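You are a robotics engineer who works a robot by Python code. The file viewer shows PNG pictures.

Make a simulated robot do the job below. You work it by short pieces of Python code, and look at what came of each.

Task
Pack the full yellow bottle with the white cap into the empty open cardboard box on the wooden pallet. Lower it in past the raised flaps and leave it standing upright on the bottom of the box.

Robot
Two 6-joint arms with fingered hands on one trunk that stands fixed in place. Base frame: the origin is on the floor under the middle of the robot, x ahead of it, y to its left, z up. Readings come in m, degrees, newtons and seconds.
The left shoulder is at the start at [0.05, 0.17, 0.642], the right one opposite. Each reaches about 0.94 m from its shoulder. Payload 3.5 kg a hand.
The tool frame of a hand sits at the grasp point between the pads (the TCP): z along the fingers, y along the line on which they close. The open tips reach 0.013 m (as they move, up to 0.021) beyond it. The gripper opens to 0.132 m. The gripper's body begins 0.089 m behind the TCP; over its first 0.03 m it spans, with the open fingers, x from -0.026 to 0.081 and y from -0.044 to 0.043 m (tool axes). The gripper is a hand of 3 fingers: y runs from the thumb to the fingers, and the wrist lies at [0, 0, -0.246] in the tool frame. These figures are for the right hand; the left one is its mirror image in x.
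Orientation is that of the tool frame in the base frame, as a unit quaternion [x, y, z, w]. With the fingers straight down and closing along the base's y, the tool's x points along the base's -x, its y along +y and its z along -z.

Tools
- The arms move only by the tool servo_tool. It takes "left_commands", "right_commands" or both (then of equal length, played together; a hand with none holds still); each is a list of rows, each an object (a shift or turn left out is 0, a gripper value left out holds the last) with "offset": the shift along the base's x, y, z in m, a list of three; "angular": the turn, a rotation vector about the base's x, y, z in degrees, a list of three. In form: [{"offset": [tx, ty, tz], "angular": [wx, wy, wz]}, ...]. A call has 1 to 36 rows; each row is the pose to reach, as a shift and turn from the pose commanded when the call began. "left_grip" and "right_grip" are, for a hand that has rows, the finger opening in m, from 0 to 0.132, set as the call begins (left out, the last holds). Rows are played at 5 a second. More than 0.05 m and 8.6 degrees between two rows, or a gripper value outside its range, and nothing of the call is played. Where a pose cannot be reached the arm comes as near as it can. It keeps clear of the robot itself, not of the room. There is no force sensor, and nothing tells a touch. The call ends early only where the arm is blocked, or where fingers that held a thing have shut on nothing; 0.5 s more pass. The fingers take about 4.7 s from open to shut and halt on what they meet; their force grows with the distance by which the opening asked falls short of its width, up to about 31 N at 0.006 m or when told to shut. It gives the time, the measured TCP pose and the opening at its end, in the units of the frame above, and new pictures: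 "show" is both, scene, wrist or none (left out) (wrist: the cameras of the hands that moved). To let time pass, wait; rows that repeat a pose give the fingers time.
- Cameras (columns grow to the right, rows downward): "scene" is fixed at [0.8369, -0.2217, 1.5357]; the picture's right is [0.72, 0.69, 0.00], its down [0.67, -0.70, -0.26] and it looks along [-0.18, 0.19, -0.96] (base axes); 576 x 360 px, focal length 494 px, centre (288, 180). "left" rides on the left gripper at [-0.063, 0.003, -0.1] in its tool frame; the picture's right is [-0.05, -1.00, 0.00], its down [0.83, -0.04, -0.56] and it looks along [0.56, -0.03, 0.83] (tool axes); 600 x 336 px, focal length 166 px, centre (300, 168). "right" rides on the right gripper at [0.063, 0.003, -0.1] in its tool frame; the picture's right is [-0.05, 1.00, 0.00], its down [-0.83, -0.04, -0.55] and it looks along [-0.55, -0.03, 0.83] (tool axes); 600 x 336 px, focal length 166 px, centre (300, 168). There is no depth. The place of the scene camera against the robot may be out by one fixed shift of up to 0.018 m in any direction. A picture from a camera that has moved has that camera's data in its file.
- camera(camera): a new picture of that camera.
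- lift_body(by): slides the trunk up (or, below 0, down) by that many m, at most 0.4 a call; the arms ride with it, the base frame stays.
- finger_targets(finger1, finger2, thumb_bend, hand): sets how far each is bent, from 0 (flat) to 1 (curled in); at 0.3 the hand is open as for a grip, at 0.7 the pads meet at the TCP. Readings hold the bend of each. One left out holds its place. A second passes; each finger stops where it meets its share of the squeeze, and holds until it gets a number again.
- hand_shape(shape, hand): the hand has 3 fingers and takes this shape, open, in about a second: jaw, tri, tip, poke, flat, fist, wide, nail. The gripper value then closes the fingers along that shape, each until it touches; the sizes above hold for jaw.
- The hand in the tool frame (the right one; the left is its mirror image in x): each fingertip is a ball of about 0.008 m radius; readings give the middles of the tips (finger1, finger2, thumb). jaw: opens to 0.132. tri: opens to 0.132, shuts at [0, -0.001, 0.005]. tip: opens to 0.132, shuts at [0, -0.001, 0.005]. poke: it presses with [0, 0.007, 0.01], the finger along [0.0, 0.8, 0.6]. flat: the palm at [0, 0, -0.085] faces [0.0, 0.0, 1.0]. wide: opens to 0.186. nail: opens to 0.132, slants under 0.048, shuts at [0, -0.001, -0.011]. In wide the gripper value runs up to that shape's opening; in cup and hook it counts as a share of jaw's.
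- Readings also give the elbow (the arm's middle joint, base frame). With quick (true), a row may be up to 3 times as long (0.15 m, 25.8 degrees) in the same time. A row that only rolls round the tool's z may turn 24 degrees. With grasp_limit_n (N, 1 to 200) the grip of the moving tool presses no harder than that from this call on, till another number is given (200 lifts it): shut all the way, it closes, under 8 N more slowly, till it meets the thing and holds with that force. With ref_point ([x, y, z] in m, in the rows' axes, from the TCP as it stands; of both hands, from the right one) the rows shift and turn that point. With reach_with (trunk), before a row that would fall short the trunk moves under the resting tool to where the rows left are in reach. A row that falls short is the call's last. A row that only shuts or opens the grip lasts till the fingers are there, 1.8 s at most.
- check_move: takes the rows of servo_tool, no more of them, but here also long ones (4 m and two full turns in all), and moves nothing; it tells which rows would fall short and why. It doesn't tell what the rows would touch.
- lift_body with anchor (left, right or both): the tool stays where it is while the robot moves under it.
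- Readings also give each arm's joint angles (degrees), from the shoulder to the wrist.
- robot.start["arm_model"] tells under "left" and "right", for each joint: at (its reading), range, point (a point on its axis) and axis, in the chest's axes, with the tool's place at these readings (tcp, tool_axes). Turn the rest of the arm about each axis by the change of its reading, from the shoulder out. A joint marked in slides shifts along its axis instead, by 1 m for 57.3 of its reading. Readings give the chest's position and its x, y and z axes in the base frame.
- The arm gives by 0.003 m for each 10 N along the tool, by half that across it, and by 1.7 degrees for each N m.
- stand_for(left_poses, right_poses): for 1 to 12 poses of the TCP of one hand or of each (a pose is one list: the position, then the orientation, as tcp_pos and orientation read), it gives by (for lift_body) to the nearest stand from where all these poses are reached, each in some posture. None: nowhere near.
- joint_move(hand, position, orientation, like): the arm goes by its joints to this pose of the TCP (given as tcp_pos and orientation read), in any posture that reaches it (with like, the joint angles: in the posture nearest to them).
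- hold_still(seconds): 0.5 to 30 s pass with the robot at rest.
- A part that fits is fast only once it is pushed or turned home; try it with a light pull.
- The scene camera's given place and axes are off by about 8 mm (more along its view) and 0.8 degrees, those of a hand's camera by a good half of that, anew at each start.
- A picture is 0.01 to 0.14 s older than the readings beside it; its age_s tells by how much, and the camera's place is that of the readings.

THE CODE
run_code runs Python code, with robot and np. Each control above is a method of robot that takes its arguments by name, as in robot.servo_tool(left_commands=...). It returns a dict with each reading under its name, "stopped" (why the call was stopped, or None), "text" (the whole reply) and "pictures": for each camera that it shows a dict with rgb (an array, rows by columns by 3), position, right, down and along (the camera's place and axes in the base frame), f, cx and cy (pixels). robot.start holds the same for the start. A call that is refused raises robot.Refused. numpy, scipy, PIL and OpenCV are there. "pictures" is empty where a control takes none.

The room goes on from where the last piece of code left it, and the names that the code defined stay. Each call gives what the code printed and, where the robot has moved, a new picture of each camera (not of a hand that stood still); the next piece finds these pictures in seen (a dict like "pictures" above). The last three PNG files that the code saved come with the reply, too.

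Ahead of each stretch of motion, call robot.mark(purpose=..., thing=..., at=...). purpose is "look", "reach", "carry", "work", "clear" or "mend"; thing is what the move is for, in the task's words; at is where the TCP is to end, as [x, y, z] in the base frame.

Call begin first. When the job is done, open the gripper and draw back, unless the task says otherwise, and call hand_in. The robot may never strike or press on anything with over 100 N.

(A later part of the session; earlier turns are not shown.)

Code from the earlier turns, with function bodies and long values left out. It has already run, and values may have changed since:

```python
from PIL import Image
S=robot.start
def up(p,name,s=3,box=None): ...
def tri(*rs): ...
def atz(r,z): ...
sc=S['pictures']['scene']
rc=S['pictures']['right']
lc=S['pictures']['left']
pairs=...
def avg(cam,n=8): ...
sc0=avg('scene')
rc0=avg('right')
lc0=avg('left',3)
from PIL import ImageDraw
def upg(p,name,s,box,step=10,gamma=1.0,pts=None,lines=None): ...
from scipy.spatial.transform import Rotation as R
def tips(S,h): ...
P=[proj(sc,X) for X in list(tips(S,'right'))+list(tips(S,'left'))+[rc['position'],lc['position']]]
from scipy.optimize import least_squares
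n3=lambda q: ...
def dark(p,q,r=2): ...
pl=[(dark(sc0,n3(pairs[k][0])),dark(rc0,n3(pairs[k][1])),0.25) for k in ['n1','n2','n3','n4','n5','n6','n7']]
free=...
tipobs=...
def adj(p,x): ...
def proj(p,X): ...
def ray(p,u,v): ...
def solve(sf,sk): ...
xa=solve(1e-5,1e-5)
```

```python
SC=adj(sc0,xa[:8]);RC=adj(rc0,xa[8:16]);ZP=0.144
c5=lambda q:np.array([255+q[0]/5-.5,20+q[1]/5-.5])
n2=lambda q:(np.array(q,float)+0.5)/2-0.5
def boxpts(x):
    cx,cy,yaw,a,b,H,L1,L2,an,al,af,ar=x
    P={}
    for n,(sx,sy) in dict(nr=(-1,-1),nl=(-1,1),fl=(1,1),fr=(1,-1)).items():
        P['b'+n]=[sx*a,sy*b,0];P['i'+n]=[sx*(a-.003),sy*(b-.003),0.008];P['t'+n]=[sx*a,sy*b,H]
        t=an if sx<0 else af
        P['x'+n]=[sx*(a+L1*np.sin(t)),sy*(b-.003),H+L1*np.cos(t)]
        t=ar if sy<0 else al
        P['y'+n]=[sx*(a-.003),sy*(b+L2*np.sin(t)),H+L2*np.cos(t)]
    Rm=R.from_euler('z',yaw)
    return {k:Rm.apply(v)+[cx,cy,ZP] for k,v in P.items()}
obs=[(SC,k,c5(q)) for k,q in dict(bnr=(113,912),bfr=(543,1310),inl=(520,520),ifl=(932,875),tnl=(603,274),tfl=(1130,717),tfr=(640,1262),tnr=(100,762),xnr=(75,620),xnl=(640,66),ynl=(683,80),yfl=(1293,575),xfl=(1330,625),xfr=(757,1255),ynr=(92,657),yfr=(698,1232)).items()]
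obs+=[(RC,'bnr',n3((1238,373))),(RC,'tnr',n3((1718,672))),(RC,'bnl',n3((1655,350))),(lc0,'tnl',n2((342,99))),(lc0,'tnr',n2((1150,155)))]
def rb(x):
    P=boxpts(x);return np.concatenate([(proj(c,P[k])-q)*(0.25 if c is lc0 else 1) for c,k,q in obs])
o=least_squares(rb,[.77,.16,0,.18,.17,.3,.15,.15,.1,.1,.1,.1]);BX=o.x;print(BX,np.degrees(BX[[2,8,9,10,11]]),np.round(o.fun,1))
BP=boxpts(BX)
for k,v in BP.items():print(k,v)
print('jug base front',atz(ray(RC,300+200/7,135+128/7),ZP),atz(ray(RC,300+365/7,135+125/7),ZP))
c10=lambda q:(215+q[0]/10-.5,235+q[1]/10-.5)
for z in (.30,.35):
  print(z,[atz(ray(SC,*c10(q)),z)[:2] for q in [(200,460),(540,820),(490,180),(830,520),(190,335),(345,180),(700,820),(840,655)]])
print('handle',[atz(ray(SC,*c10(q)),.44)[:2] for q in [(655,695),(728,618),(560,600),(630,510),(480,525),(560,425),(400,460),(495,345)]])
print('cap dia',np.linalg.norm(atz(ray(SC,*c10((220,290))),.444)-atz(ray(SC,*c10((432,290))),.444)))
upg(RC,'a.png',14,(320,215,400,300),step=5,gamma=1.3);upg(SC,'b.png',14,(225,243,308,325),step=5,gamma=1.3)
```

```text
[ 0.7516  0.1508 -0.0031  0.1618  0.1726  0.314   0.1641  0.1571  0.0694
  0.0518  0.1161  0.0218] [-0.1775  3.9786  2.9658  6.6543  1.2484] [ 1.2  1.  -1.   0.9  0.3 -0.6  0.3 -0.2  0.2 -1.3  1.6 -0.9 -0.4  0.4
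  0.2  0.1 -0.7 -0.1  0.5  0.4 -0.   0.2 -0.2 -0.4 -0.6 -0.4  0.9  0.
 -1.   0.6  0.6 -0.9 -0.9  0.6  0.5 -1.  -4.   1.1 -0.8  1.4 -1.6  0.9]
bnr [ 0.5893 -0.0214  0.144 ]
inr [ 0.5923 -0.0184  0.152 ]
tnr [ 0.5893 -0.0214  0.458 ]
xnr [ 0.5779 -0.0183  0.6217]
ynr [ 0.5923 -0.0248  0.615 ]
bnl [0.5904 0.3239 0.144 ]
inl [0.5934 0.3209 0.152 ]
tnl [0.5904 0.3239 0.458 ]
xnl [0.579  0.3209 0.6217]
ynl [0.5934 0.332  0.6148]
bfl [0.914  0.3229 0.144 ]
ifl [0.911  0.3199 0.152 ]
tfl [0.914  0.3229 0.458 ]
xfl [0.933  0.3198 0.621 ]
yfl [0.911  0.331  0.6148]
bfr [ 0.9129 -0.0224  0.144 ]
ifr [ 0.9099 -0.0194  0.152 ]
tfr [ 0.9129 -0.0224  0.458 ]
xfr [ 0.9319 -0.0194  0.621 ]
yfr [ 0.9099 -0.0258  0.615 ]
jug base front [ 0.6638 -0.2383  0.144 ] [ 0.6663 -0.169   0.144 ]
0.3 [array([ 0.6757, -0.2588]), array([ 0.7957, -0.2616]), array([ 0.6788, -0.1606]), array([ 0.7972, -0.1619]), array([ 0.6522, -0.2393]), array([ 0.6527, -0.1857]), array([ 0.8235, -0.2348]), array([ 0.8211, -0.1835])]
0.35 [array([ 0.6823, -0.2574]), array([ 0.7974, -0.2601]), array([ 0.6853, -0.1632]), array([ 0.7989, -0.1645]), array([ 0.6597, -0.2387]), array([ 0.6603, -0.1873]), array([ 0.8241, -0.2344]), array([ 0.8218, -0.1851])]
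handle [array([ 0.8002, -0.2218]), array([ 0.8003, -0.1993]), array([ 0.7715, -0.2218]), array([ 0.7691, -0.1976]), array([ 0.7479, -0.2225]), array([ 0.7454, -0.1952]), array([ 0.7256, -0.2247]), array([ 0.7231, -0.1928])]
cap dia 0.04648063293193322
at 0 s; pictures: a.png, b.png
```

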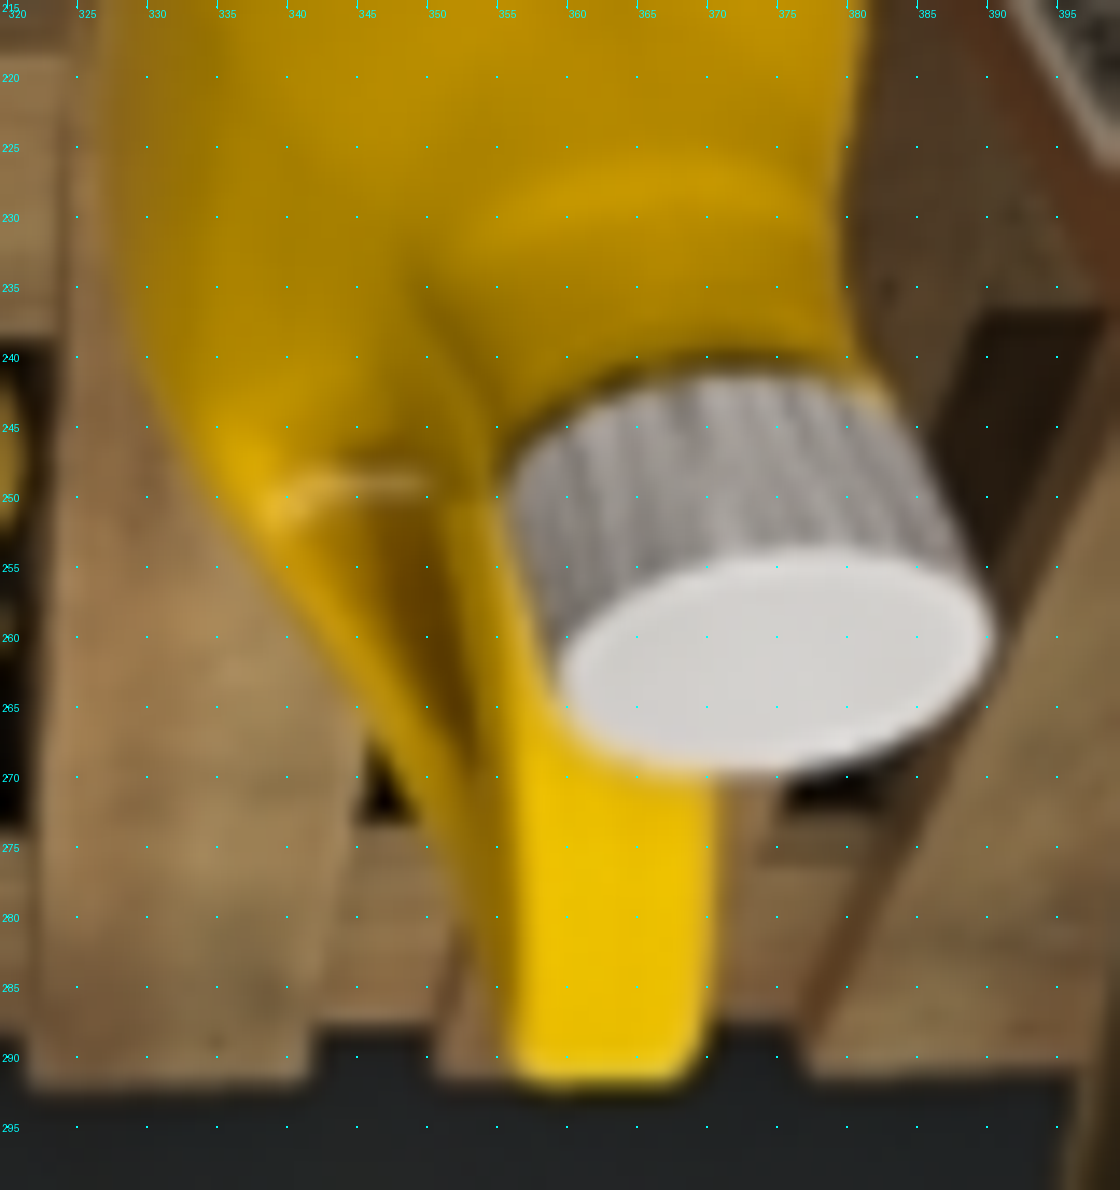

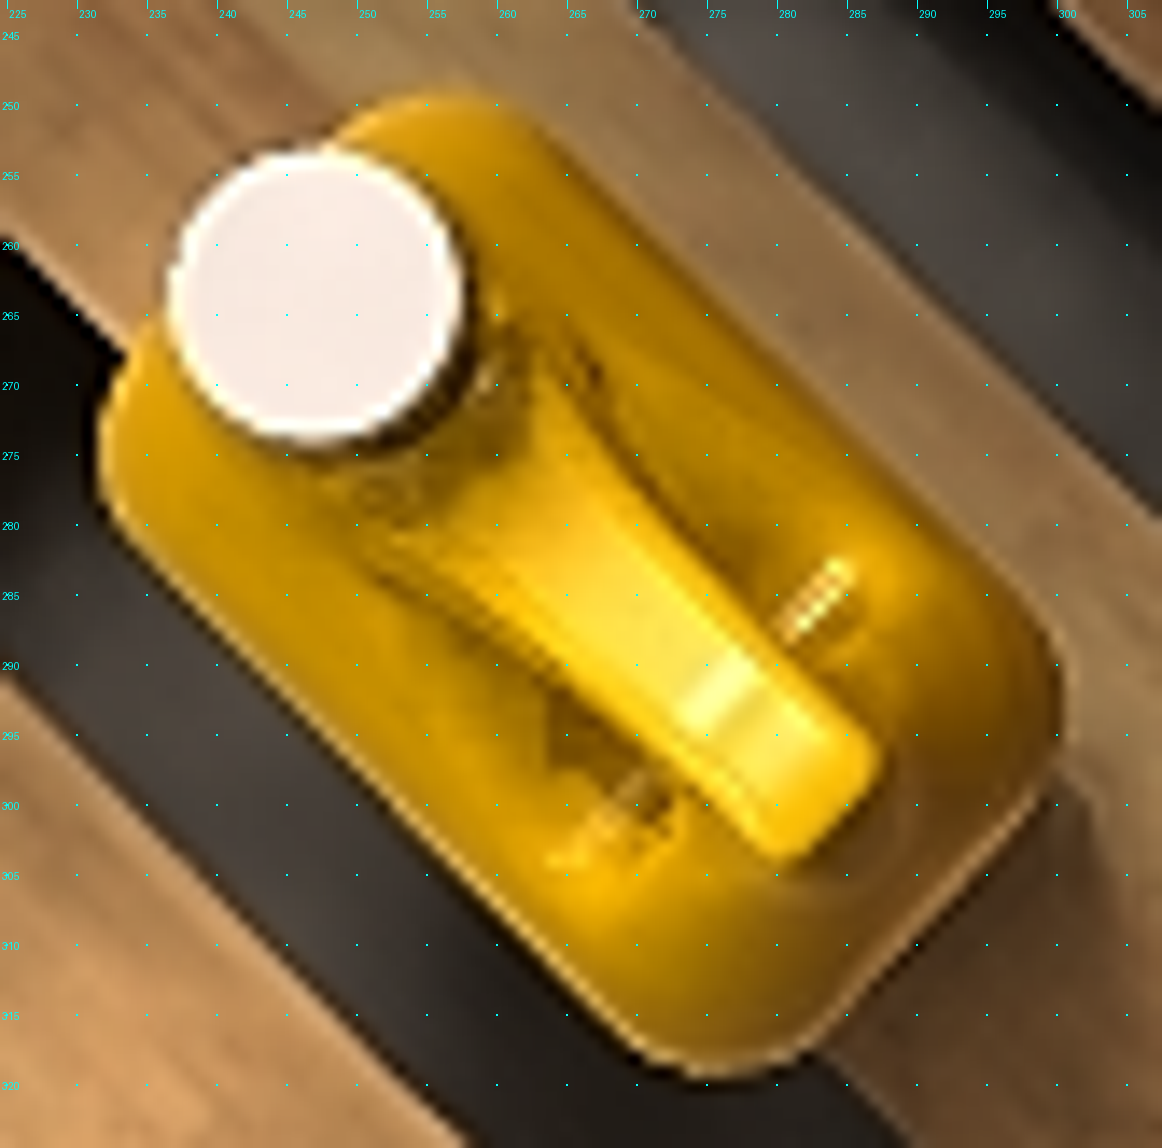

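```python
def atax(r,i,c):
    o,d=r;return o+d*(c-o[i])/d[i]
for n,q in dict(hl=(346,249),holetop=(353,269),holerear=(346.5,257),lo1=(351,250),lo2=(352.5,260),up0=(355,245),up1=(356,252),up2=(357.5,265),up3=(357,275),up4=(356.5,285),up5=(356,290)).items():
    print(n,[atax(ray(RC,*q),1,y) for y in(-.221,-.224,-.227)])
print(atax(ray(RC,346,249),0,.775))
# forearm width
W=np.array(S['right_tcp_pos'])+[0,0,.246];E=np.array(S['right_elbow'])
print(proj(SC,W),proj(SC,E),(W-SC['position'])@SC['along'],(E-SC['position'])@SC['along'])
W2=np.array(S['left_tcp_pos'])+[0,0,.246];E2=np.array(S['left_elbow'])
def ring(C,ax,r):
    ax=ax/np.linalg.norm(ax);a=np.cross(ax,[0,0,1.]);a/=np.linalg.norm(a);b=np.cross(ax,a)
    return [tuple(proj(SC,C+r*(a*np.cos(t)+b*np.sin(t)))) for t in np.linspace(0,2*np.pi,40)]
ax=(W-E)/np.linalg.norm(W-E)
upg(SC,'a.png',5,(0,0,200,270),lines=[ring(W-ax*d,ax,.04) for d in(0,.05,.1,.15)],gamma=.8)
def Q(th,yaw=0):
    return (R.from_euler('z',yaw,degrees=True)*R.from_euler('y',-th,degrees=True)*R.from_quat([0,1,0,0]))
print(Q(15).as_matrix())
for th in (12,15,18,20):
    poses=[[.755,-.21,.41]+list(Q(th).as_quat()),[.72,.075,.93]+list(Q(th,10).as_quat()),[.73,.075,.415]+list(Q(th,10).as_quat())]
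    print(th,robot.stand_for(right_poses=[[float(v) for v in p] for p in poses])['text'])
```

```text
hl [array([ 0.8108, -0.221 ,  0.353 ]), array([ 0.7976, -0.224 ,  0.3606]), array([ 0.7843, -0.227 ,  0.3682])]
holetop [array([ 0.791 , -0.221 ,  0.4072]), array([ 0.7785, -0.224 ,  0.4129]), array([ 0.7659, -0.227 ,  0.4187])]
holerear [array([ 0.8255, -0.221 ,  0.3643]), array([ 0.8118, -0.224 ,  0.3715]), array([ 0.798 , -0.227 ,  0.3787])]
lo1 [array([ 0.7671, -0.221 ,  0.3805]), array([ 0.7554, -0.224 ,  0.3872]), array([ 0.7436, -0.227 ,  0.3938])]
lo2 [array([ 0.7762, -0.221 ,  0.3966]), array([ 0.7641, -0.224 ,  0.4027]), array([ 0.752 , -0.227 ,  0.4088])]
up0 [array([ 0.7278, -0.221 ,  0.3932]), array([ 0.7174, -0.224 ,  0.3994]), array([ 0.707 , -0.227 ,  0.4056])]
up1 [array([ 0.7345, -0.221 ,  0.4031]), array([ 0.7239, -0.224 ,  0.409 ]), array([ 0.7133, -0.227 ,  0.4148])]
up2 [array([ 0.749 , -0.221 ,  0.4197]), array([ 0.7378, -0.224 ,  0.425 ]), array([ 0.7267, -0.227 ,  0.4303])]
up3 [array([ 0.7715, -0.221 ,  0.4269]), array([ 0.7596, -0.224 ,  0.432 ]), array([ 0.7477, -0.227 ,  0.437 ])]
up4 [array([ 0.795 , -0.221 ,  0.4345]), array([ 0.7823, -0.224 ,  0.4393]), array([ 0.7696, -0.227 ,  0.4441])]
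up5 [array([ 0.8093, -0.221 ,  0.4376]), array([ 0.7961, -0.224 ,  0.4423]), array([ 0.7829, -0.227 ,  0.447 ])]
[ 0.775  -0.2291  0.3735]
[104.4039 203.3645] [ 85.8035 156.7875] 0.8337495230277163 0.8692766905126711
[[-0.9659  0.      0.2588]
 [ 0.      1.      0.    ]
 [-0.2588  0.     -0.9659]]
12 by: None
15 by: None
18 by: None
20 by: None
at 0 s; pictures: scene, a.png
```

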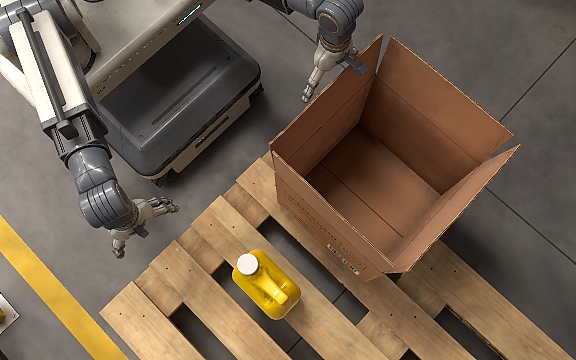

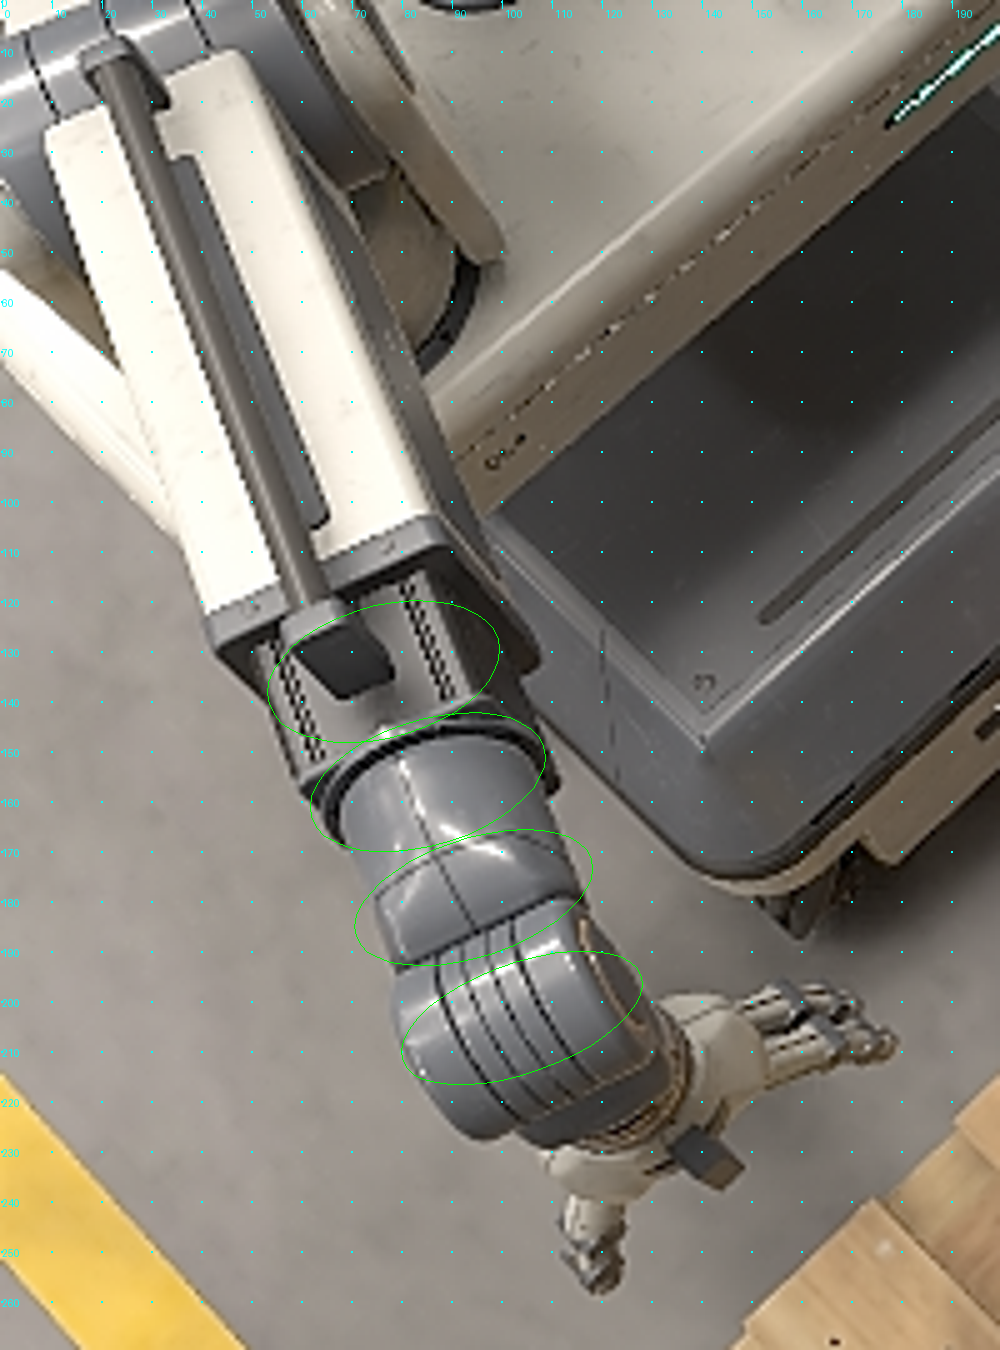

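```python
def sf(*ps):
    r=robot.stand_for(right_poses=[[float(v) for v in list(p)+list(q.as_quat())] for p,q in ps]);return r['by']
for th in (5,10,15,20,25):
    print(th,sf(([.755,-.21,.41],Q(th))),sf(([.72,.075,.93],Q(th,10))),sf(([.73,.075,.415],Q(th,10))),sf(([.68,-.21,.93],Q(th))),sf(([.68,-.21,.93],Q(th)),([.755,-.21,.41],Q(th))))
p0=np.array(S['right_tcp_pos'])
for x in (.72,.74,.745,.75,.76):
    r=robot.check_move(right_commands=[{'offset':list(map(float,np.array([x,-.17,.40])-p0))}]);print(x,r['text'])
print(r.keys())
```

```text
5 None None None 0.5 None
10 None None None 0.5 None
15 0.0 0.5 0.0 0.5 None
20 0.0 0.5 0.0 0.4 0.2
25 0.0 0.5 0.0 0.4 0.2
0.72 every row is in reach
right fingertips at the last pose, as now bent (base frame): [[0.707, -0.096, 0.397], [0.731, -0.096, 0.397], [0.719, -0.245, 0.398]]
0.74 every row is in reach
right fingertips at the last pose, as now bent (base frame): [[0.727, -0.096, 0.397], [0.751, -0.096, 0.397], [0.739, -0.245, 0.398]]
0.745 every row is in reach
right fingertips at the last pose, as now bent (base frame): [[0.732, -0.096, 0.397], [0.756, -0.096, 0.397], [0.744, -0.245, 0.398]]
0.75 right hand would fall short: row 1 (row 1: joint 3 at its end (1 is at the shoulder); short by 0.004 m and 0.0 degrees; no clear posture reaches the last pose from here; it does with the tool turned by [0.0, -15.0, 0.0] degrees about the base axes; with reach_with the robot looks for a place from which the rows are in reach)
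right fingertips at the last pose, as now bent (base frame): [[0.737, -0.096, 0.397], [0.761, -0.096, 0.397], [0.749, -0.245, 0.398]]
0.76 right hand would fall short: row 1 (row 1: joint 3 at its end (1 is at the shoulder); short by 0.016 m and 0.0 degrees; no clear posture reaches the last pose from here; it does with the tool turned by [0.0, -15.0, 0.0] degrees about the base axes; with reach_with the robot looks for a place from which the rows are in reach)
right fingertips at the last pose, as now bent (base frame): [[0.747, -0.096, 0.397], [0.771, -0.096, 0.397], [0.759, -0.245, 0.398]]
dict_keys(['stopped', 'text', 'right hand would fall short', 'right fingertips at the last pose, as now bent (base frame)', 'pictures'])
at 0 s; pictures: scene
```

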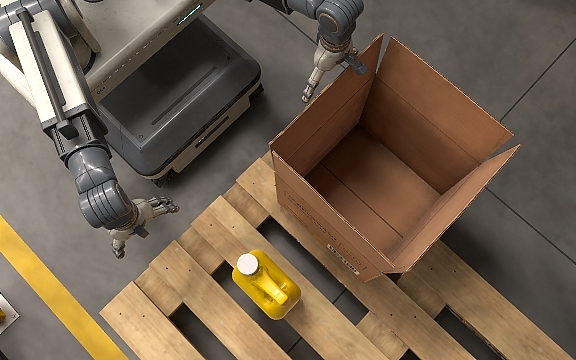

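```python
cur={'p':np.array(S['right_tcp_pos']),'R':Q(0)}
def ease(n):
    t=np.arange(1,n+1)/n;return (1-np.cos(np.pi*t))/2
def rows_for(ps,Rs):
    return [{'offset':[float(v) for v in p-cur['p']],'angular':[float(v) for v in (r*cur['R'].inv()).as_rotvec(degrees=True)]} for p,r in zip(ps,Rs)]
def plan(ctrl,Rt,n):
    from math import comb
    C=np.array([cur['p']]+[np.array(c,float) for c in ctrl]);m=len(C)-1
    t=np.linspace(0,1,400)[:,None];B=sum(comb(m,i)*t**i*(1-t)**(m-i)*C[i] for i in range(m+1))
    L=np.r_[0,np.cumsum(np.linalg.norm(np.diff(B,axis=0),axis=1))];s=ease(n)
    ps=np.stack([np.interp(s*L[-1],L,B[:,k]) for k in range(3)],1)
    w=(Rt*cur['R'].inv()).as_rotvec()
    return ps,[R.from_rotvec(w*a)*cur['R'] for a in s]
def show(r):
    for k in ['stopped','time','right_tcp_pos','right_orientation','right_opening','right_bend','right_fingertips','right_joint angles','left_tcp_pos','chest position','chest axes']:print(k,r.get(k))
    print('tool rot',(R.from_quat(r['right_orientation'])*Q(0).inv()).as_rotvec(degrees=True),'cmd',cur['p'])
def play(ps,Rs,**kw):
    r=robot.servo_tool(right_commands=rows_for(ps,Rs),**kw)
    cur['p']=np.array(ps[-1]);cur['R']=Rs[-1];show(r);return r
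robot.mark(purpose='reach',thing='yellow bottle with the white cap',at=[0.755,-0.21,0.405])
r1=play(*plan([[.695,-.302,.482]],Q(11),9))
```

```text
stopped None
time 2.9
right_tcp_pos [0.6926, -0.3013, 0.4841]
right_orientation [0.001, 0.995, 0.001, 0.097]
right_opening 0.1318
right_bend [0.3, 0.3, 0.3]
right_fingertips [[0.0121, 0.074, 0.0048], [-0.0122, 0.074, 0.005], [0.0002, -0.076, 0.0045]]
right_joint angles [12.4, 98.0, 0.0, 11.2, 2.3, -87.2, -102.2]
left_tcp_pos [0.5317, 0.2138, 0.5216]
chest position [0.001, 0.0001, 0.6397]
chest axes [[1.0, 0.0, -0.001], [0.0, 1.0, 0.0001], [0.001, -0.0001, 1.0]]
tool rot [  0.1148 -11.136   -0.1148] cmd [ 0.695 -0.302  0.482]
at 3 s; pictures: scene, right
```

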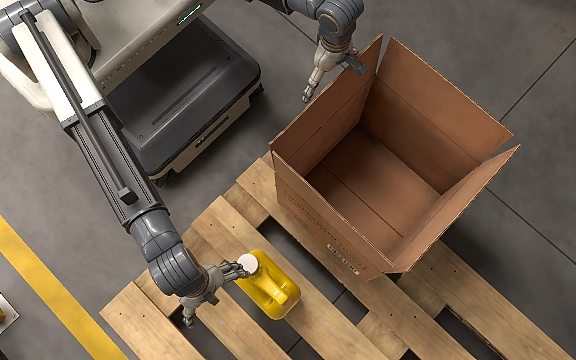

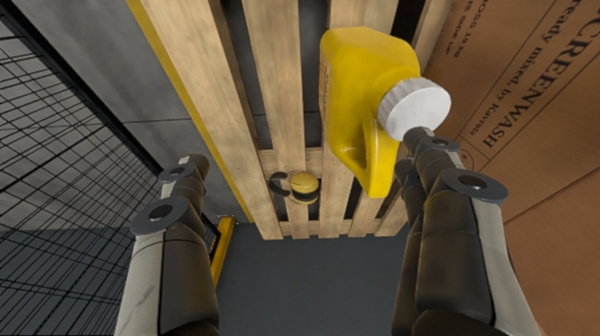

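```python
import cv2
rc1=avg('right');sc1=avg('scene')
def hand_adj(p,r):
    Rr=R.from_quat(r['right_orientation'])*R.from_quat(S['right_orientation']).inv()
    x=xa[8:16].copy();x[:3]=Rr.apply(x[:3]);x[3:6]=Rr.apply(x[3:6]);return adj(p,x)
RC1=hand_adj(rc1,r1);SC1=adj(sc1,xa[:8])
cap=np.array([.6886,-.2099,.4443])
circ=lambda c,C,r:[tuple(proj(c,C+r*np.array([np.cos(t),np.sin(t),0]))) for t in np.linspace(0,2*np.pi,40)]
upg(RC1,'a.png',9,(310,70,460,205),gamma=1.1,lines=[circ(RC1,cap,.0232)],pts=[proj(RC1,[.8004,-.2106,.444])])
def rect(c,y,name):
    xs=np.arange(.65,.84,.0002);zs=np.arange(.47,.32,-.0002);X,Z=np.meshgrid(xs,zs)
    uv=proj(c,np.stack([X,np.full_like(X,y),Z],-1)).astype(np.float32)
    im=Image.fromarray(np.clip(cv2.remap(c['rgb'].astype(np.float32),uv[...,0],uv[...,1],cv2.INTER_CUBIC)*1.3,0,255).astype(np.uint8));d=ImageDraw.Draw(im)
    for x in np.arange(.66,.84,.01):
        d.text(((x-.65)/.0002-8,2),'%.2f'%x,fill=(0,255,255))
        for z in np.arange(.33,.47,.01):
            a,b=(x-.65)/.0002,(.47-z)/.0002;d.rectangle([a-1,b-1,a,b],fill=(0,255,255));d.text((2,b-5),'%.2f'%z,fill=(0,255,255))
    im.save(name)
rect(RC1,-.223,'b.png')
upg(SC1,'c.png',5,(80,110,310,340),pts=[proj(SC1,X) for X in tips(r1,'right')])
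```

```text
at 3 s; pictures: a.png, b.png, c.png
```

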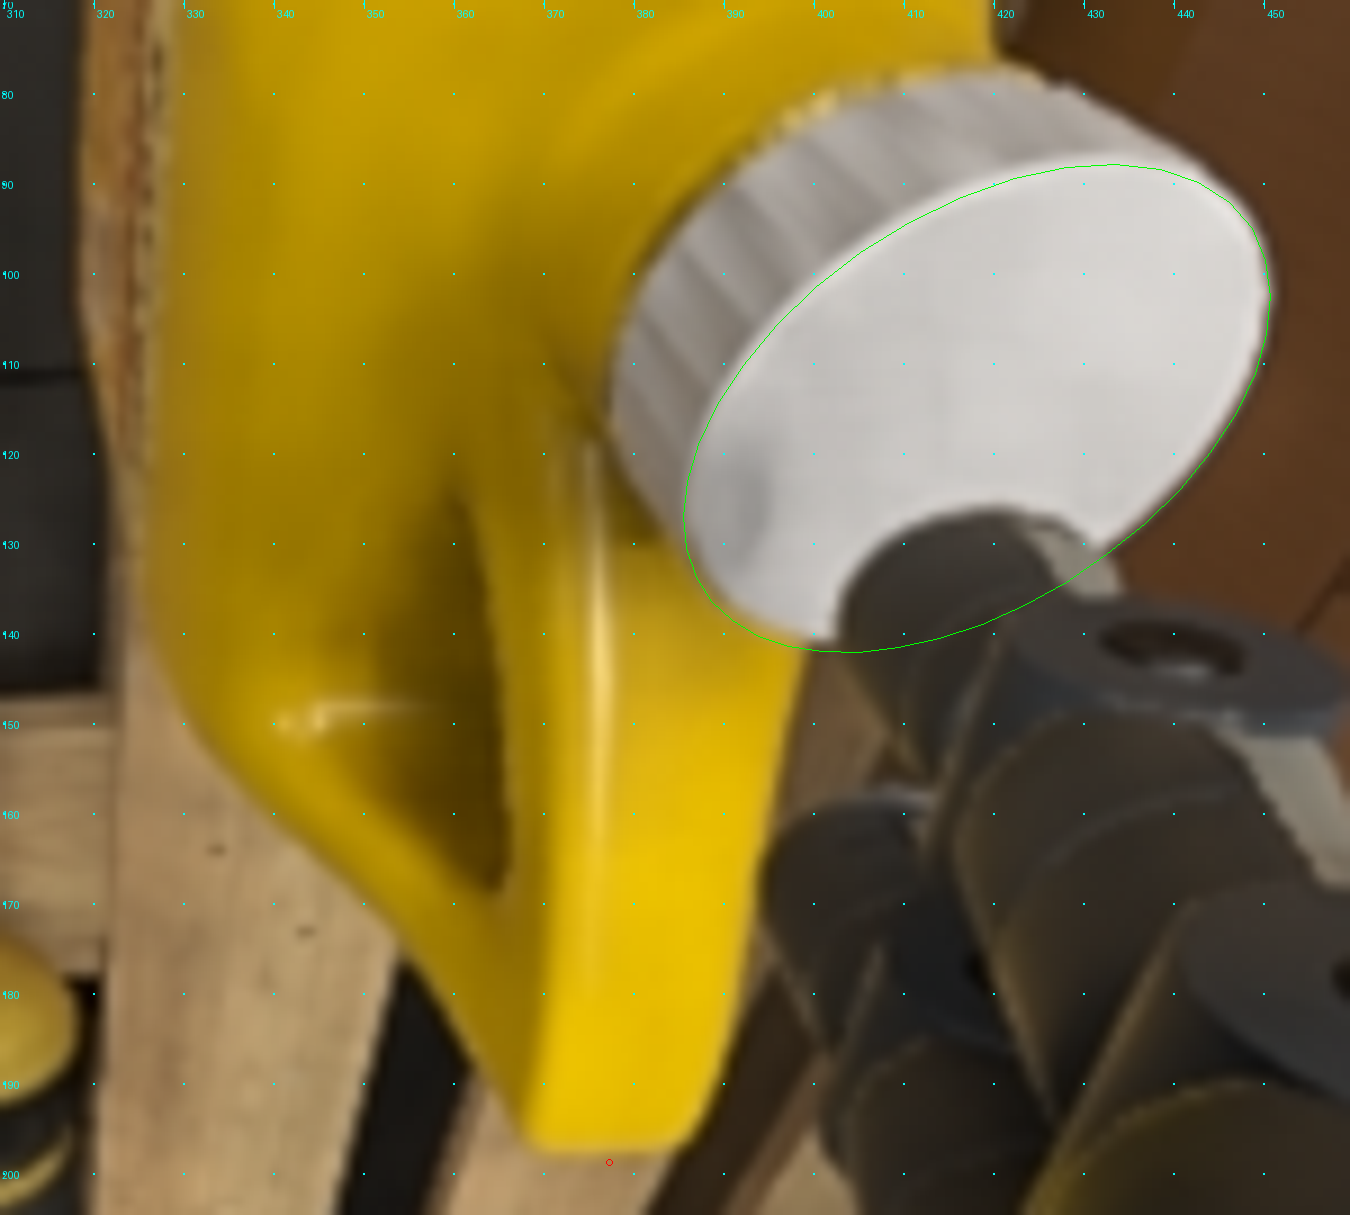

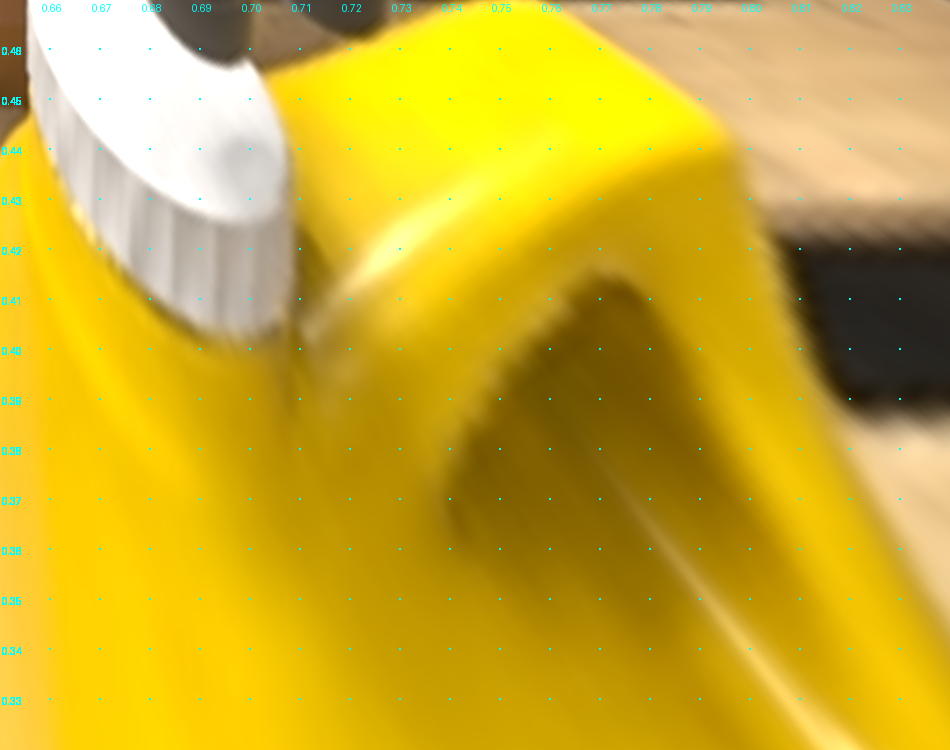

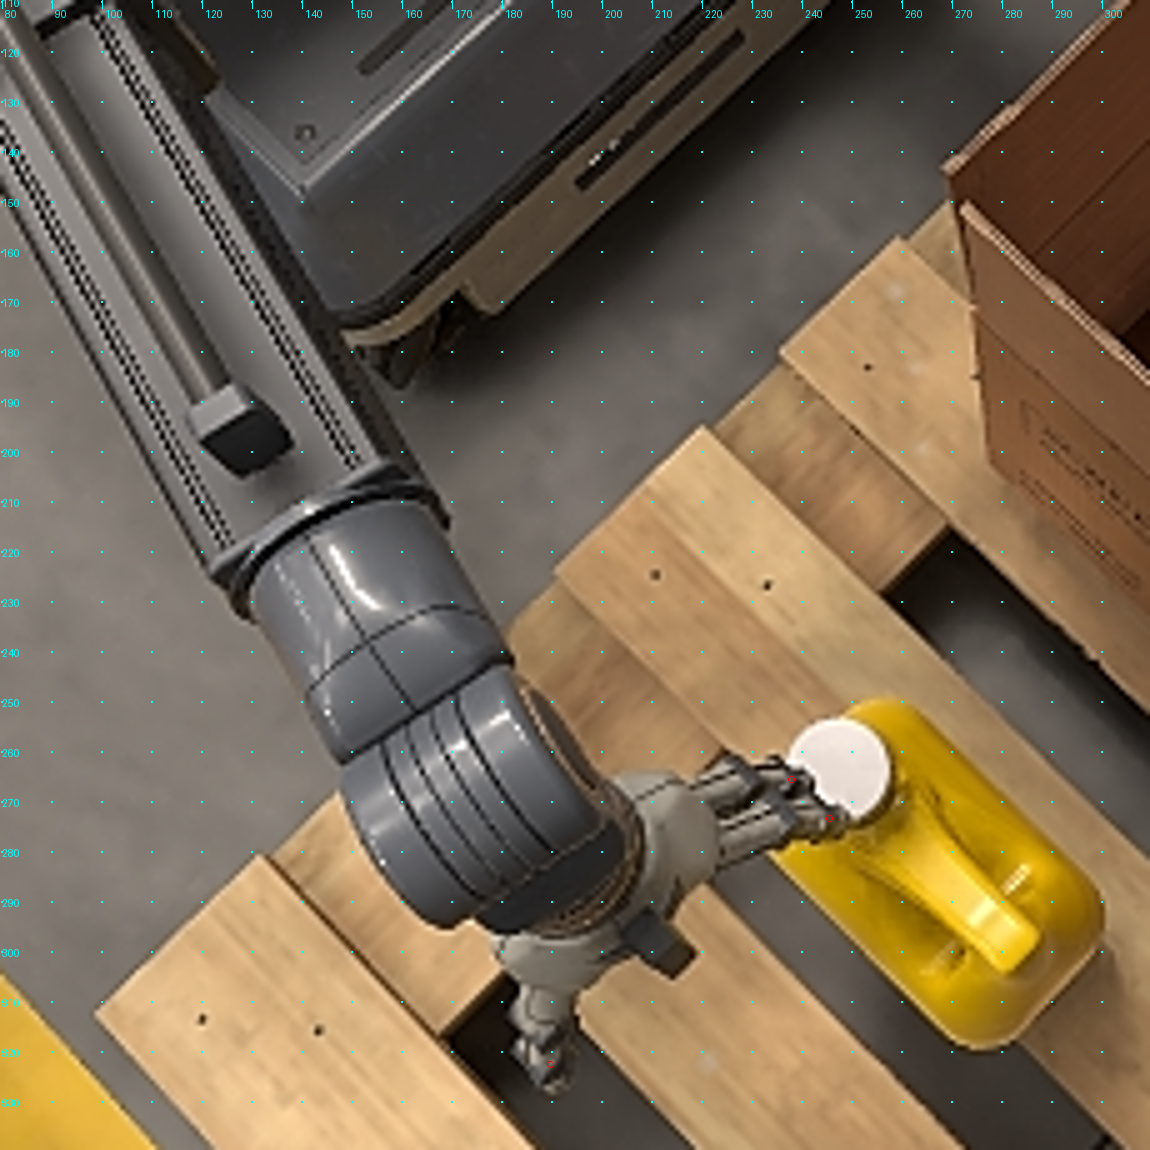

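```python
for q in [(326,135),(328,145),(332,152),(340,161),(350,170),(360,183),(367,195)]:
    print(q,[atax(ray(RC1,*q),0,x) for x in(.78,.79,.80)])
for q in [(327,220),(329,238),(333,247),(338,255),(345,265),(350,273)]:
    print(q,[atax(ray(RC,*q),0,x) for x in(.78,.79,.80)])
print('highlight outer',tri(ray(RC,340,251),ray(RC1,343,150),ray(SC,264.5,303.8)))
print('highlight inner',tri(ray(RC,348,249),ray(RC1,354,148),ray(SC,269,299)))
print('apex',tri(ray(RC,353,269),ray(RC1,364.5,169)))
print('front',[atax(ray(RC1,361,123),1,y) for y in (-.223,-.227,-.231)])
upg(RC1,'a.png',5,(400,0,600,190),step=0,gamma=.7)
upg(RC1,'b.png',8,(305,15,435,150),step=10,gamma=1.3)
```

```text
(326, 135) [array([ 0.78  , -0.2624,  0.326 ]), array([ 0.79  , -0.2601,  0.3113]), array([ 0.8   , -0.2578,  0.2965])]
(328, 145) [array([ 0.78  , -0.2627,  0.354 ]), array([ 0.79  , -0.2604,  0.341 ]), array([ 0.8  , -0.258,  0.328])]
(332, 152) [array([ 0.78  , -0.259 ,  0.3717]), array([ 0.79  , -0.2564,  0.3598]), array([ 0.8   , -0.2539,  0.3478])]
(340, 161) [array([ 0.78  , -0.2507,  0.3924]), array([ 0.79  , -0.2477,  0.3817]), array([ 0.8   , -0.2446,  0.371 ])]
(350, 170) [array([ 0.78  , -0.2408,  0.4108]), array([ 0.79  , -0.2372,  0.4013]), array([ 0.8   , -0.2335,  0.3918])]
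(360, 183) [array([ 0.78  , -0.2337,  0.4338]), array([ 0.79  , -0.2296,  0.4257]), array([ 0.8   , -0.2255,  0.4176])]
(367, 195) [array([ 0.78  , -0.2305,  0.452 ]), array([ 0.79  , -0.2262,  0.445 ]), array([ 0.8   , -0.2219,  0.438 ])]
(327, 220) [array([ 0.78  , -0.259 ,  0.2911]), array([ 0.79  , -0.2576,  0.2831]), array([ 0.8   , -0.2562,  0.2752])]
(329, 238) [array([ 0.78  , -0.2613,  0.3427]), array([ 0.79  , -0.2599,  0.3362]), array([ 0.8   , -0.2586,  0.3297])]
(333, 247) [array([ 0.78  , -0.2556,  0.3651]), array([ 0.79  , -0.2541,  0.3593]), array([ 0.8   , -0.2526,  0.3534])]
(338, 255) [array([ 0.78  , -0.2479,  0.3834]), array([ 0.79  , -0.2462,  0.378 ]), array([ 0.8   , -0.2445,  0.3727])]
(345, 265) [array([ 0.78  , -0.2377,  0.4042]), array([ 0.79  , -0.2357,  0.3994]), array([ 0.8   , -0.2337,  0.3946])]
(350, 273) [array([ 0.78  , -0.2314,  0.4194]), array([ 0.79  , -0.2292,  0.4151]), array([ 0.8   , -0.227 ,  0.4107])]
highlight outer (array([ 0.772 , -0.2447,  0.3789]), [0.001298194515935168, 0.0005694954798843206, 0.001122753722277719])
highlight inner (array([ 0.7714, -0.2285,  0.3758]), [0.002747406682453508, 0.00024272657184848037, 0.002700887180905914])
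apex (array([ 0.7751, -0.2243,  0.4147]), [0.0005128582628830857, 0.0005128582628829349])
front [array([ 0.7366, -0.223 ,  0.3664]), array([ 0.7305, -0.227 ,  0.3767]), array([ 0.7243, -0.231 ,  0.3869])]
at 3 s; pictures: a.png, b.png
```

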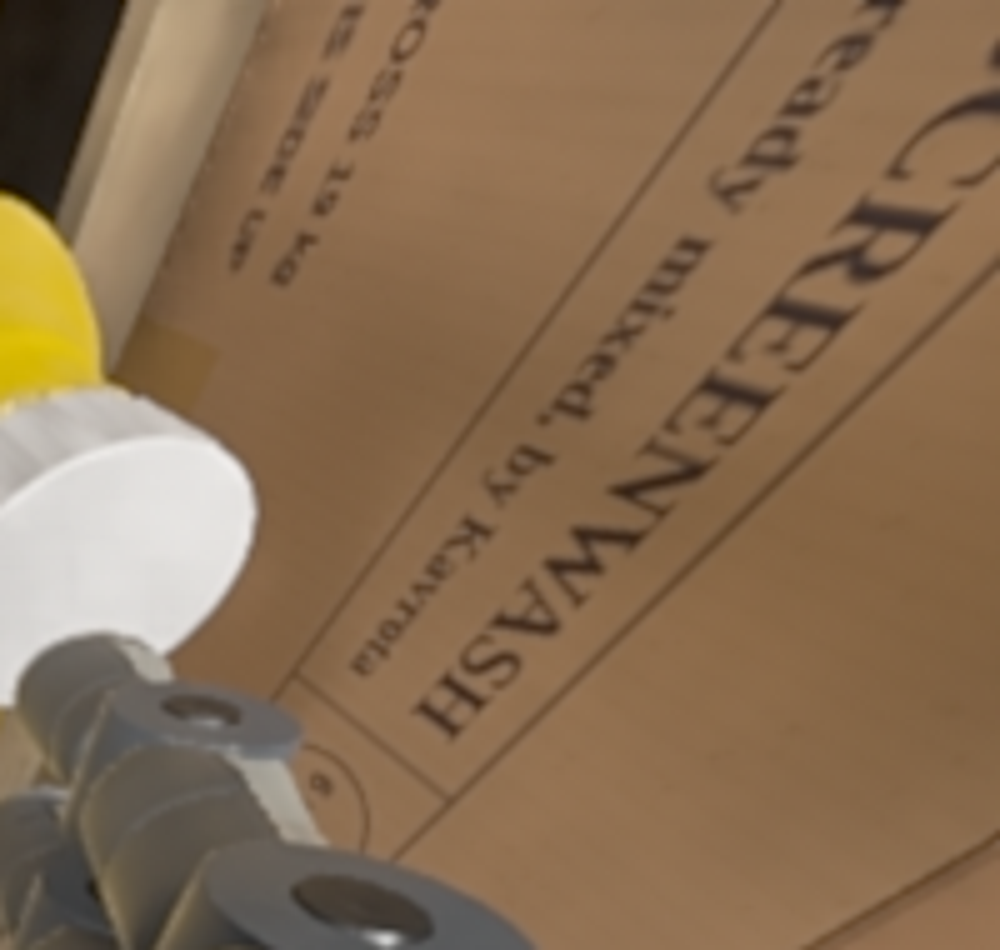

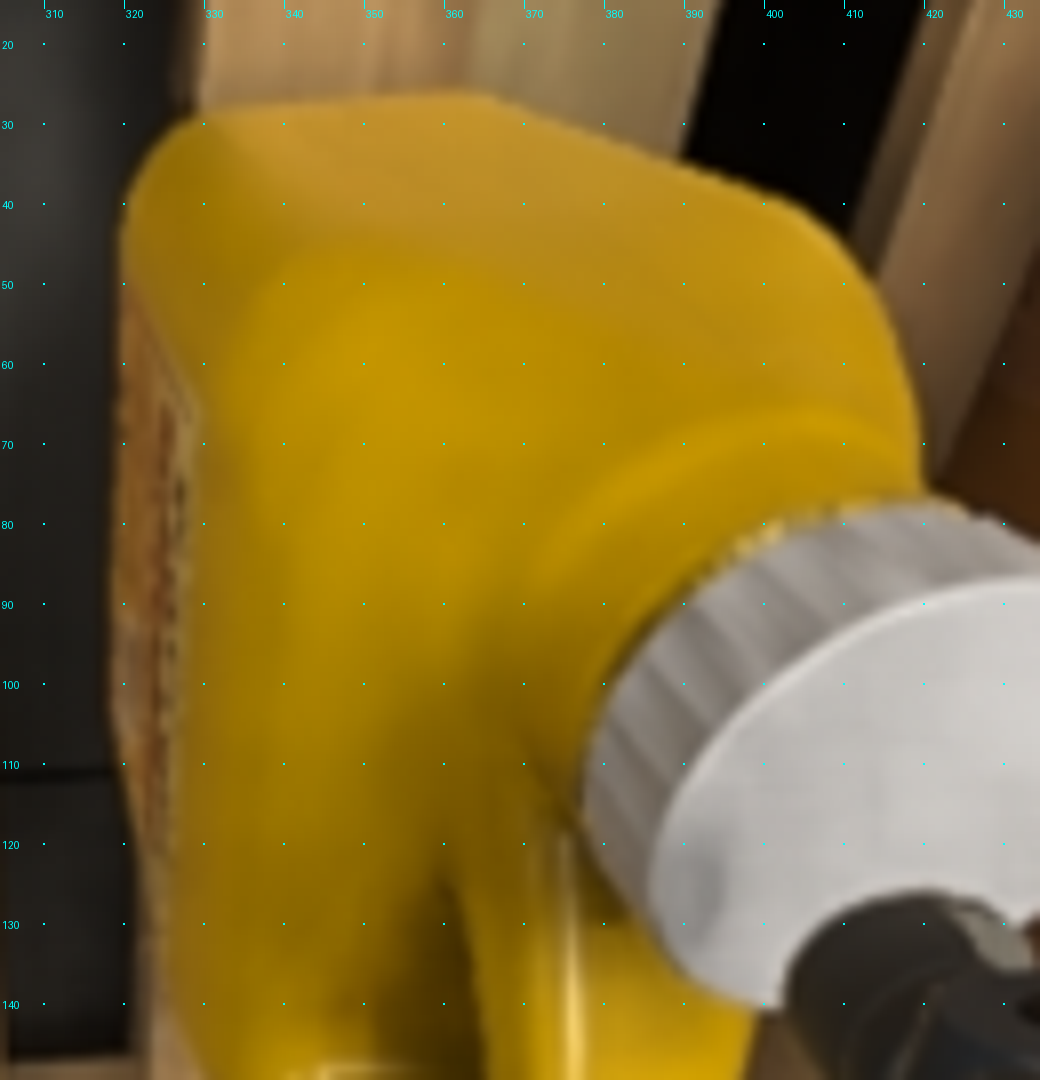

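```python
robot.mark(purpose='reach',thing='yellow bottle with the white cap',at=[0.753,-0.21,0.402])
r=robot.hand_shape(shape='nail',hand='right');print(r['right_fingertips'],r['right_opening'])
r2=play(*plan([[.735,-.215,.49],[.744,-.211,.443]],Q(16),15),right_grip=0.042)
```

```text
[[0.0121, 0.074, 0.0048], [-0.0122, 0.074, 0.005], [0.0002, -0.076, 0.0045]] 0.1318
stopped None
time 7.1
right_tcp_pos [0.7433, -0.2099, 0.4463]
right_orientation [0.002, 0.99, 0.0, 0.138]
right_opening 0.0395
right_bend [0.62, 0.62, 0.42]
right_fingertips [[0.0125, 0.0289, -0.0109], [-0.0116, 0.029, -0.0111], [0.0007, -0.0304, -0.0118]]
right_joint angles [3.7, 93.9, 0.0, 11.9, 0.9, -78.0, -93.5]
left_tcp_pos [0.5317, 0.2139, 0.5215]
chest position [0.0011, 0.0002, 0.6397]
chest axes [[1.0, 0.0, -0.0011], [0.0, 1.0, 0.0], [0.0011, 0.0, 1.0]]
tool rot [  0.     -15.8711  -0.23  ] cmd [ 0.744 -0.211  0.443]
at 7 s; pictures: scene, right
```

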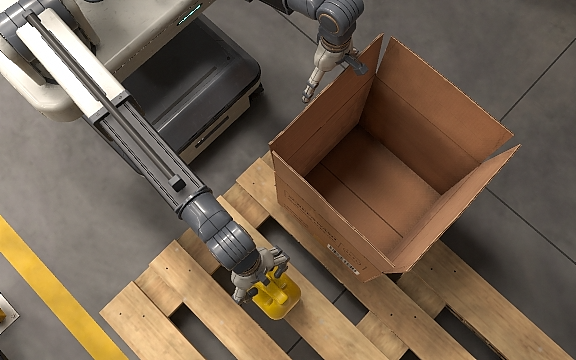

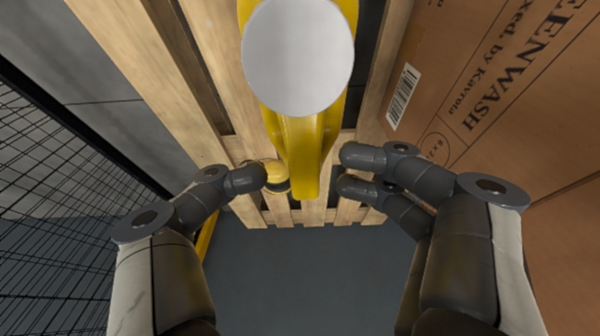

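```python
RC2=hand_adj(avg('right'),r2);SC2=adj(avg('scene'),xa[:8])
T=tips(r2,'right');print(T)
upg(RC2,'a.png',3,(80,0,560,336),step=20,gamma=.8,lines=[circ(RC2,cap,.0232)],pts=[proj(RC2,X) for X in list(T)+[[.8004,-.2106,.444]]])
upg(SC2,'b.png',9,(180,195,310,325),pts=[proj(SC2,X) for X in T],gamma=.8)
def totool(r,X):return R.from_quat(r['right_orientation']).inv().apply(np.array(X)-r['right_tcp_pos'])
def toolray(c,r,u,v):
    o,d=ray(c,u,v);Rm=R.from_quat(r['right_orientation']).inv();return totool(r,o),Rm.apply(d)
for q,x in [((400,146),.022),((490,186),.024),((211,171),.011),((143,219),.013)]:print(atax(toolray(RC2,r2,*q),0,x))
```

```text
[[ 0.7284 -0.1809  0.4534]
 [ 0.7515 -0.1809  0.4602]
 [ 0.7393 -0.2403  0.4574]]
[ 0.022   0.0443 -0.0281]
[ 0.024   0.0541 -0.0588]
[ 0.011  -0.0479 -0.0248]
[ 0.013  -0.0573 -0.0568]
at 7 s; pictures: a.png, b.png
```

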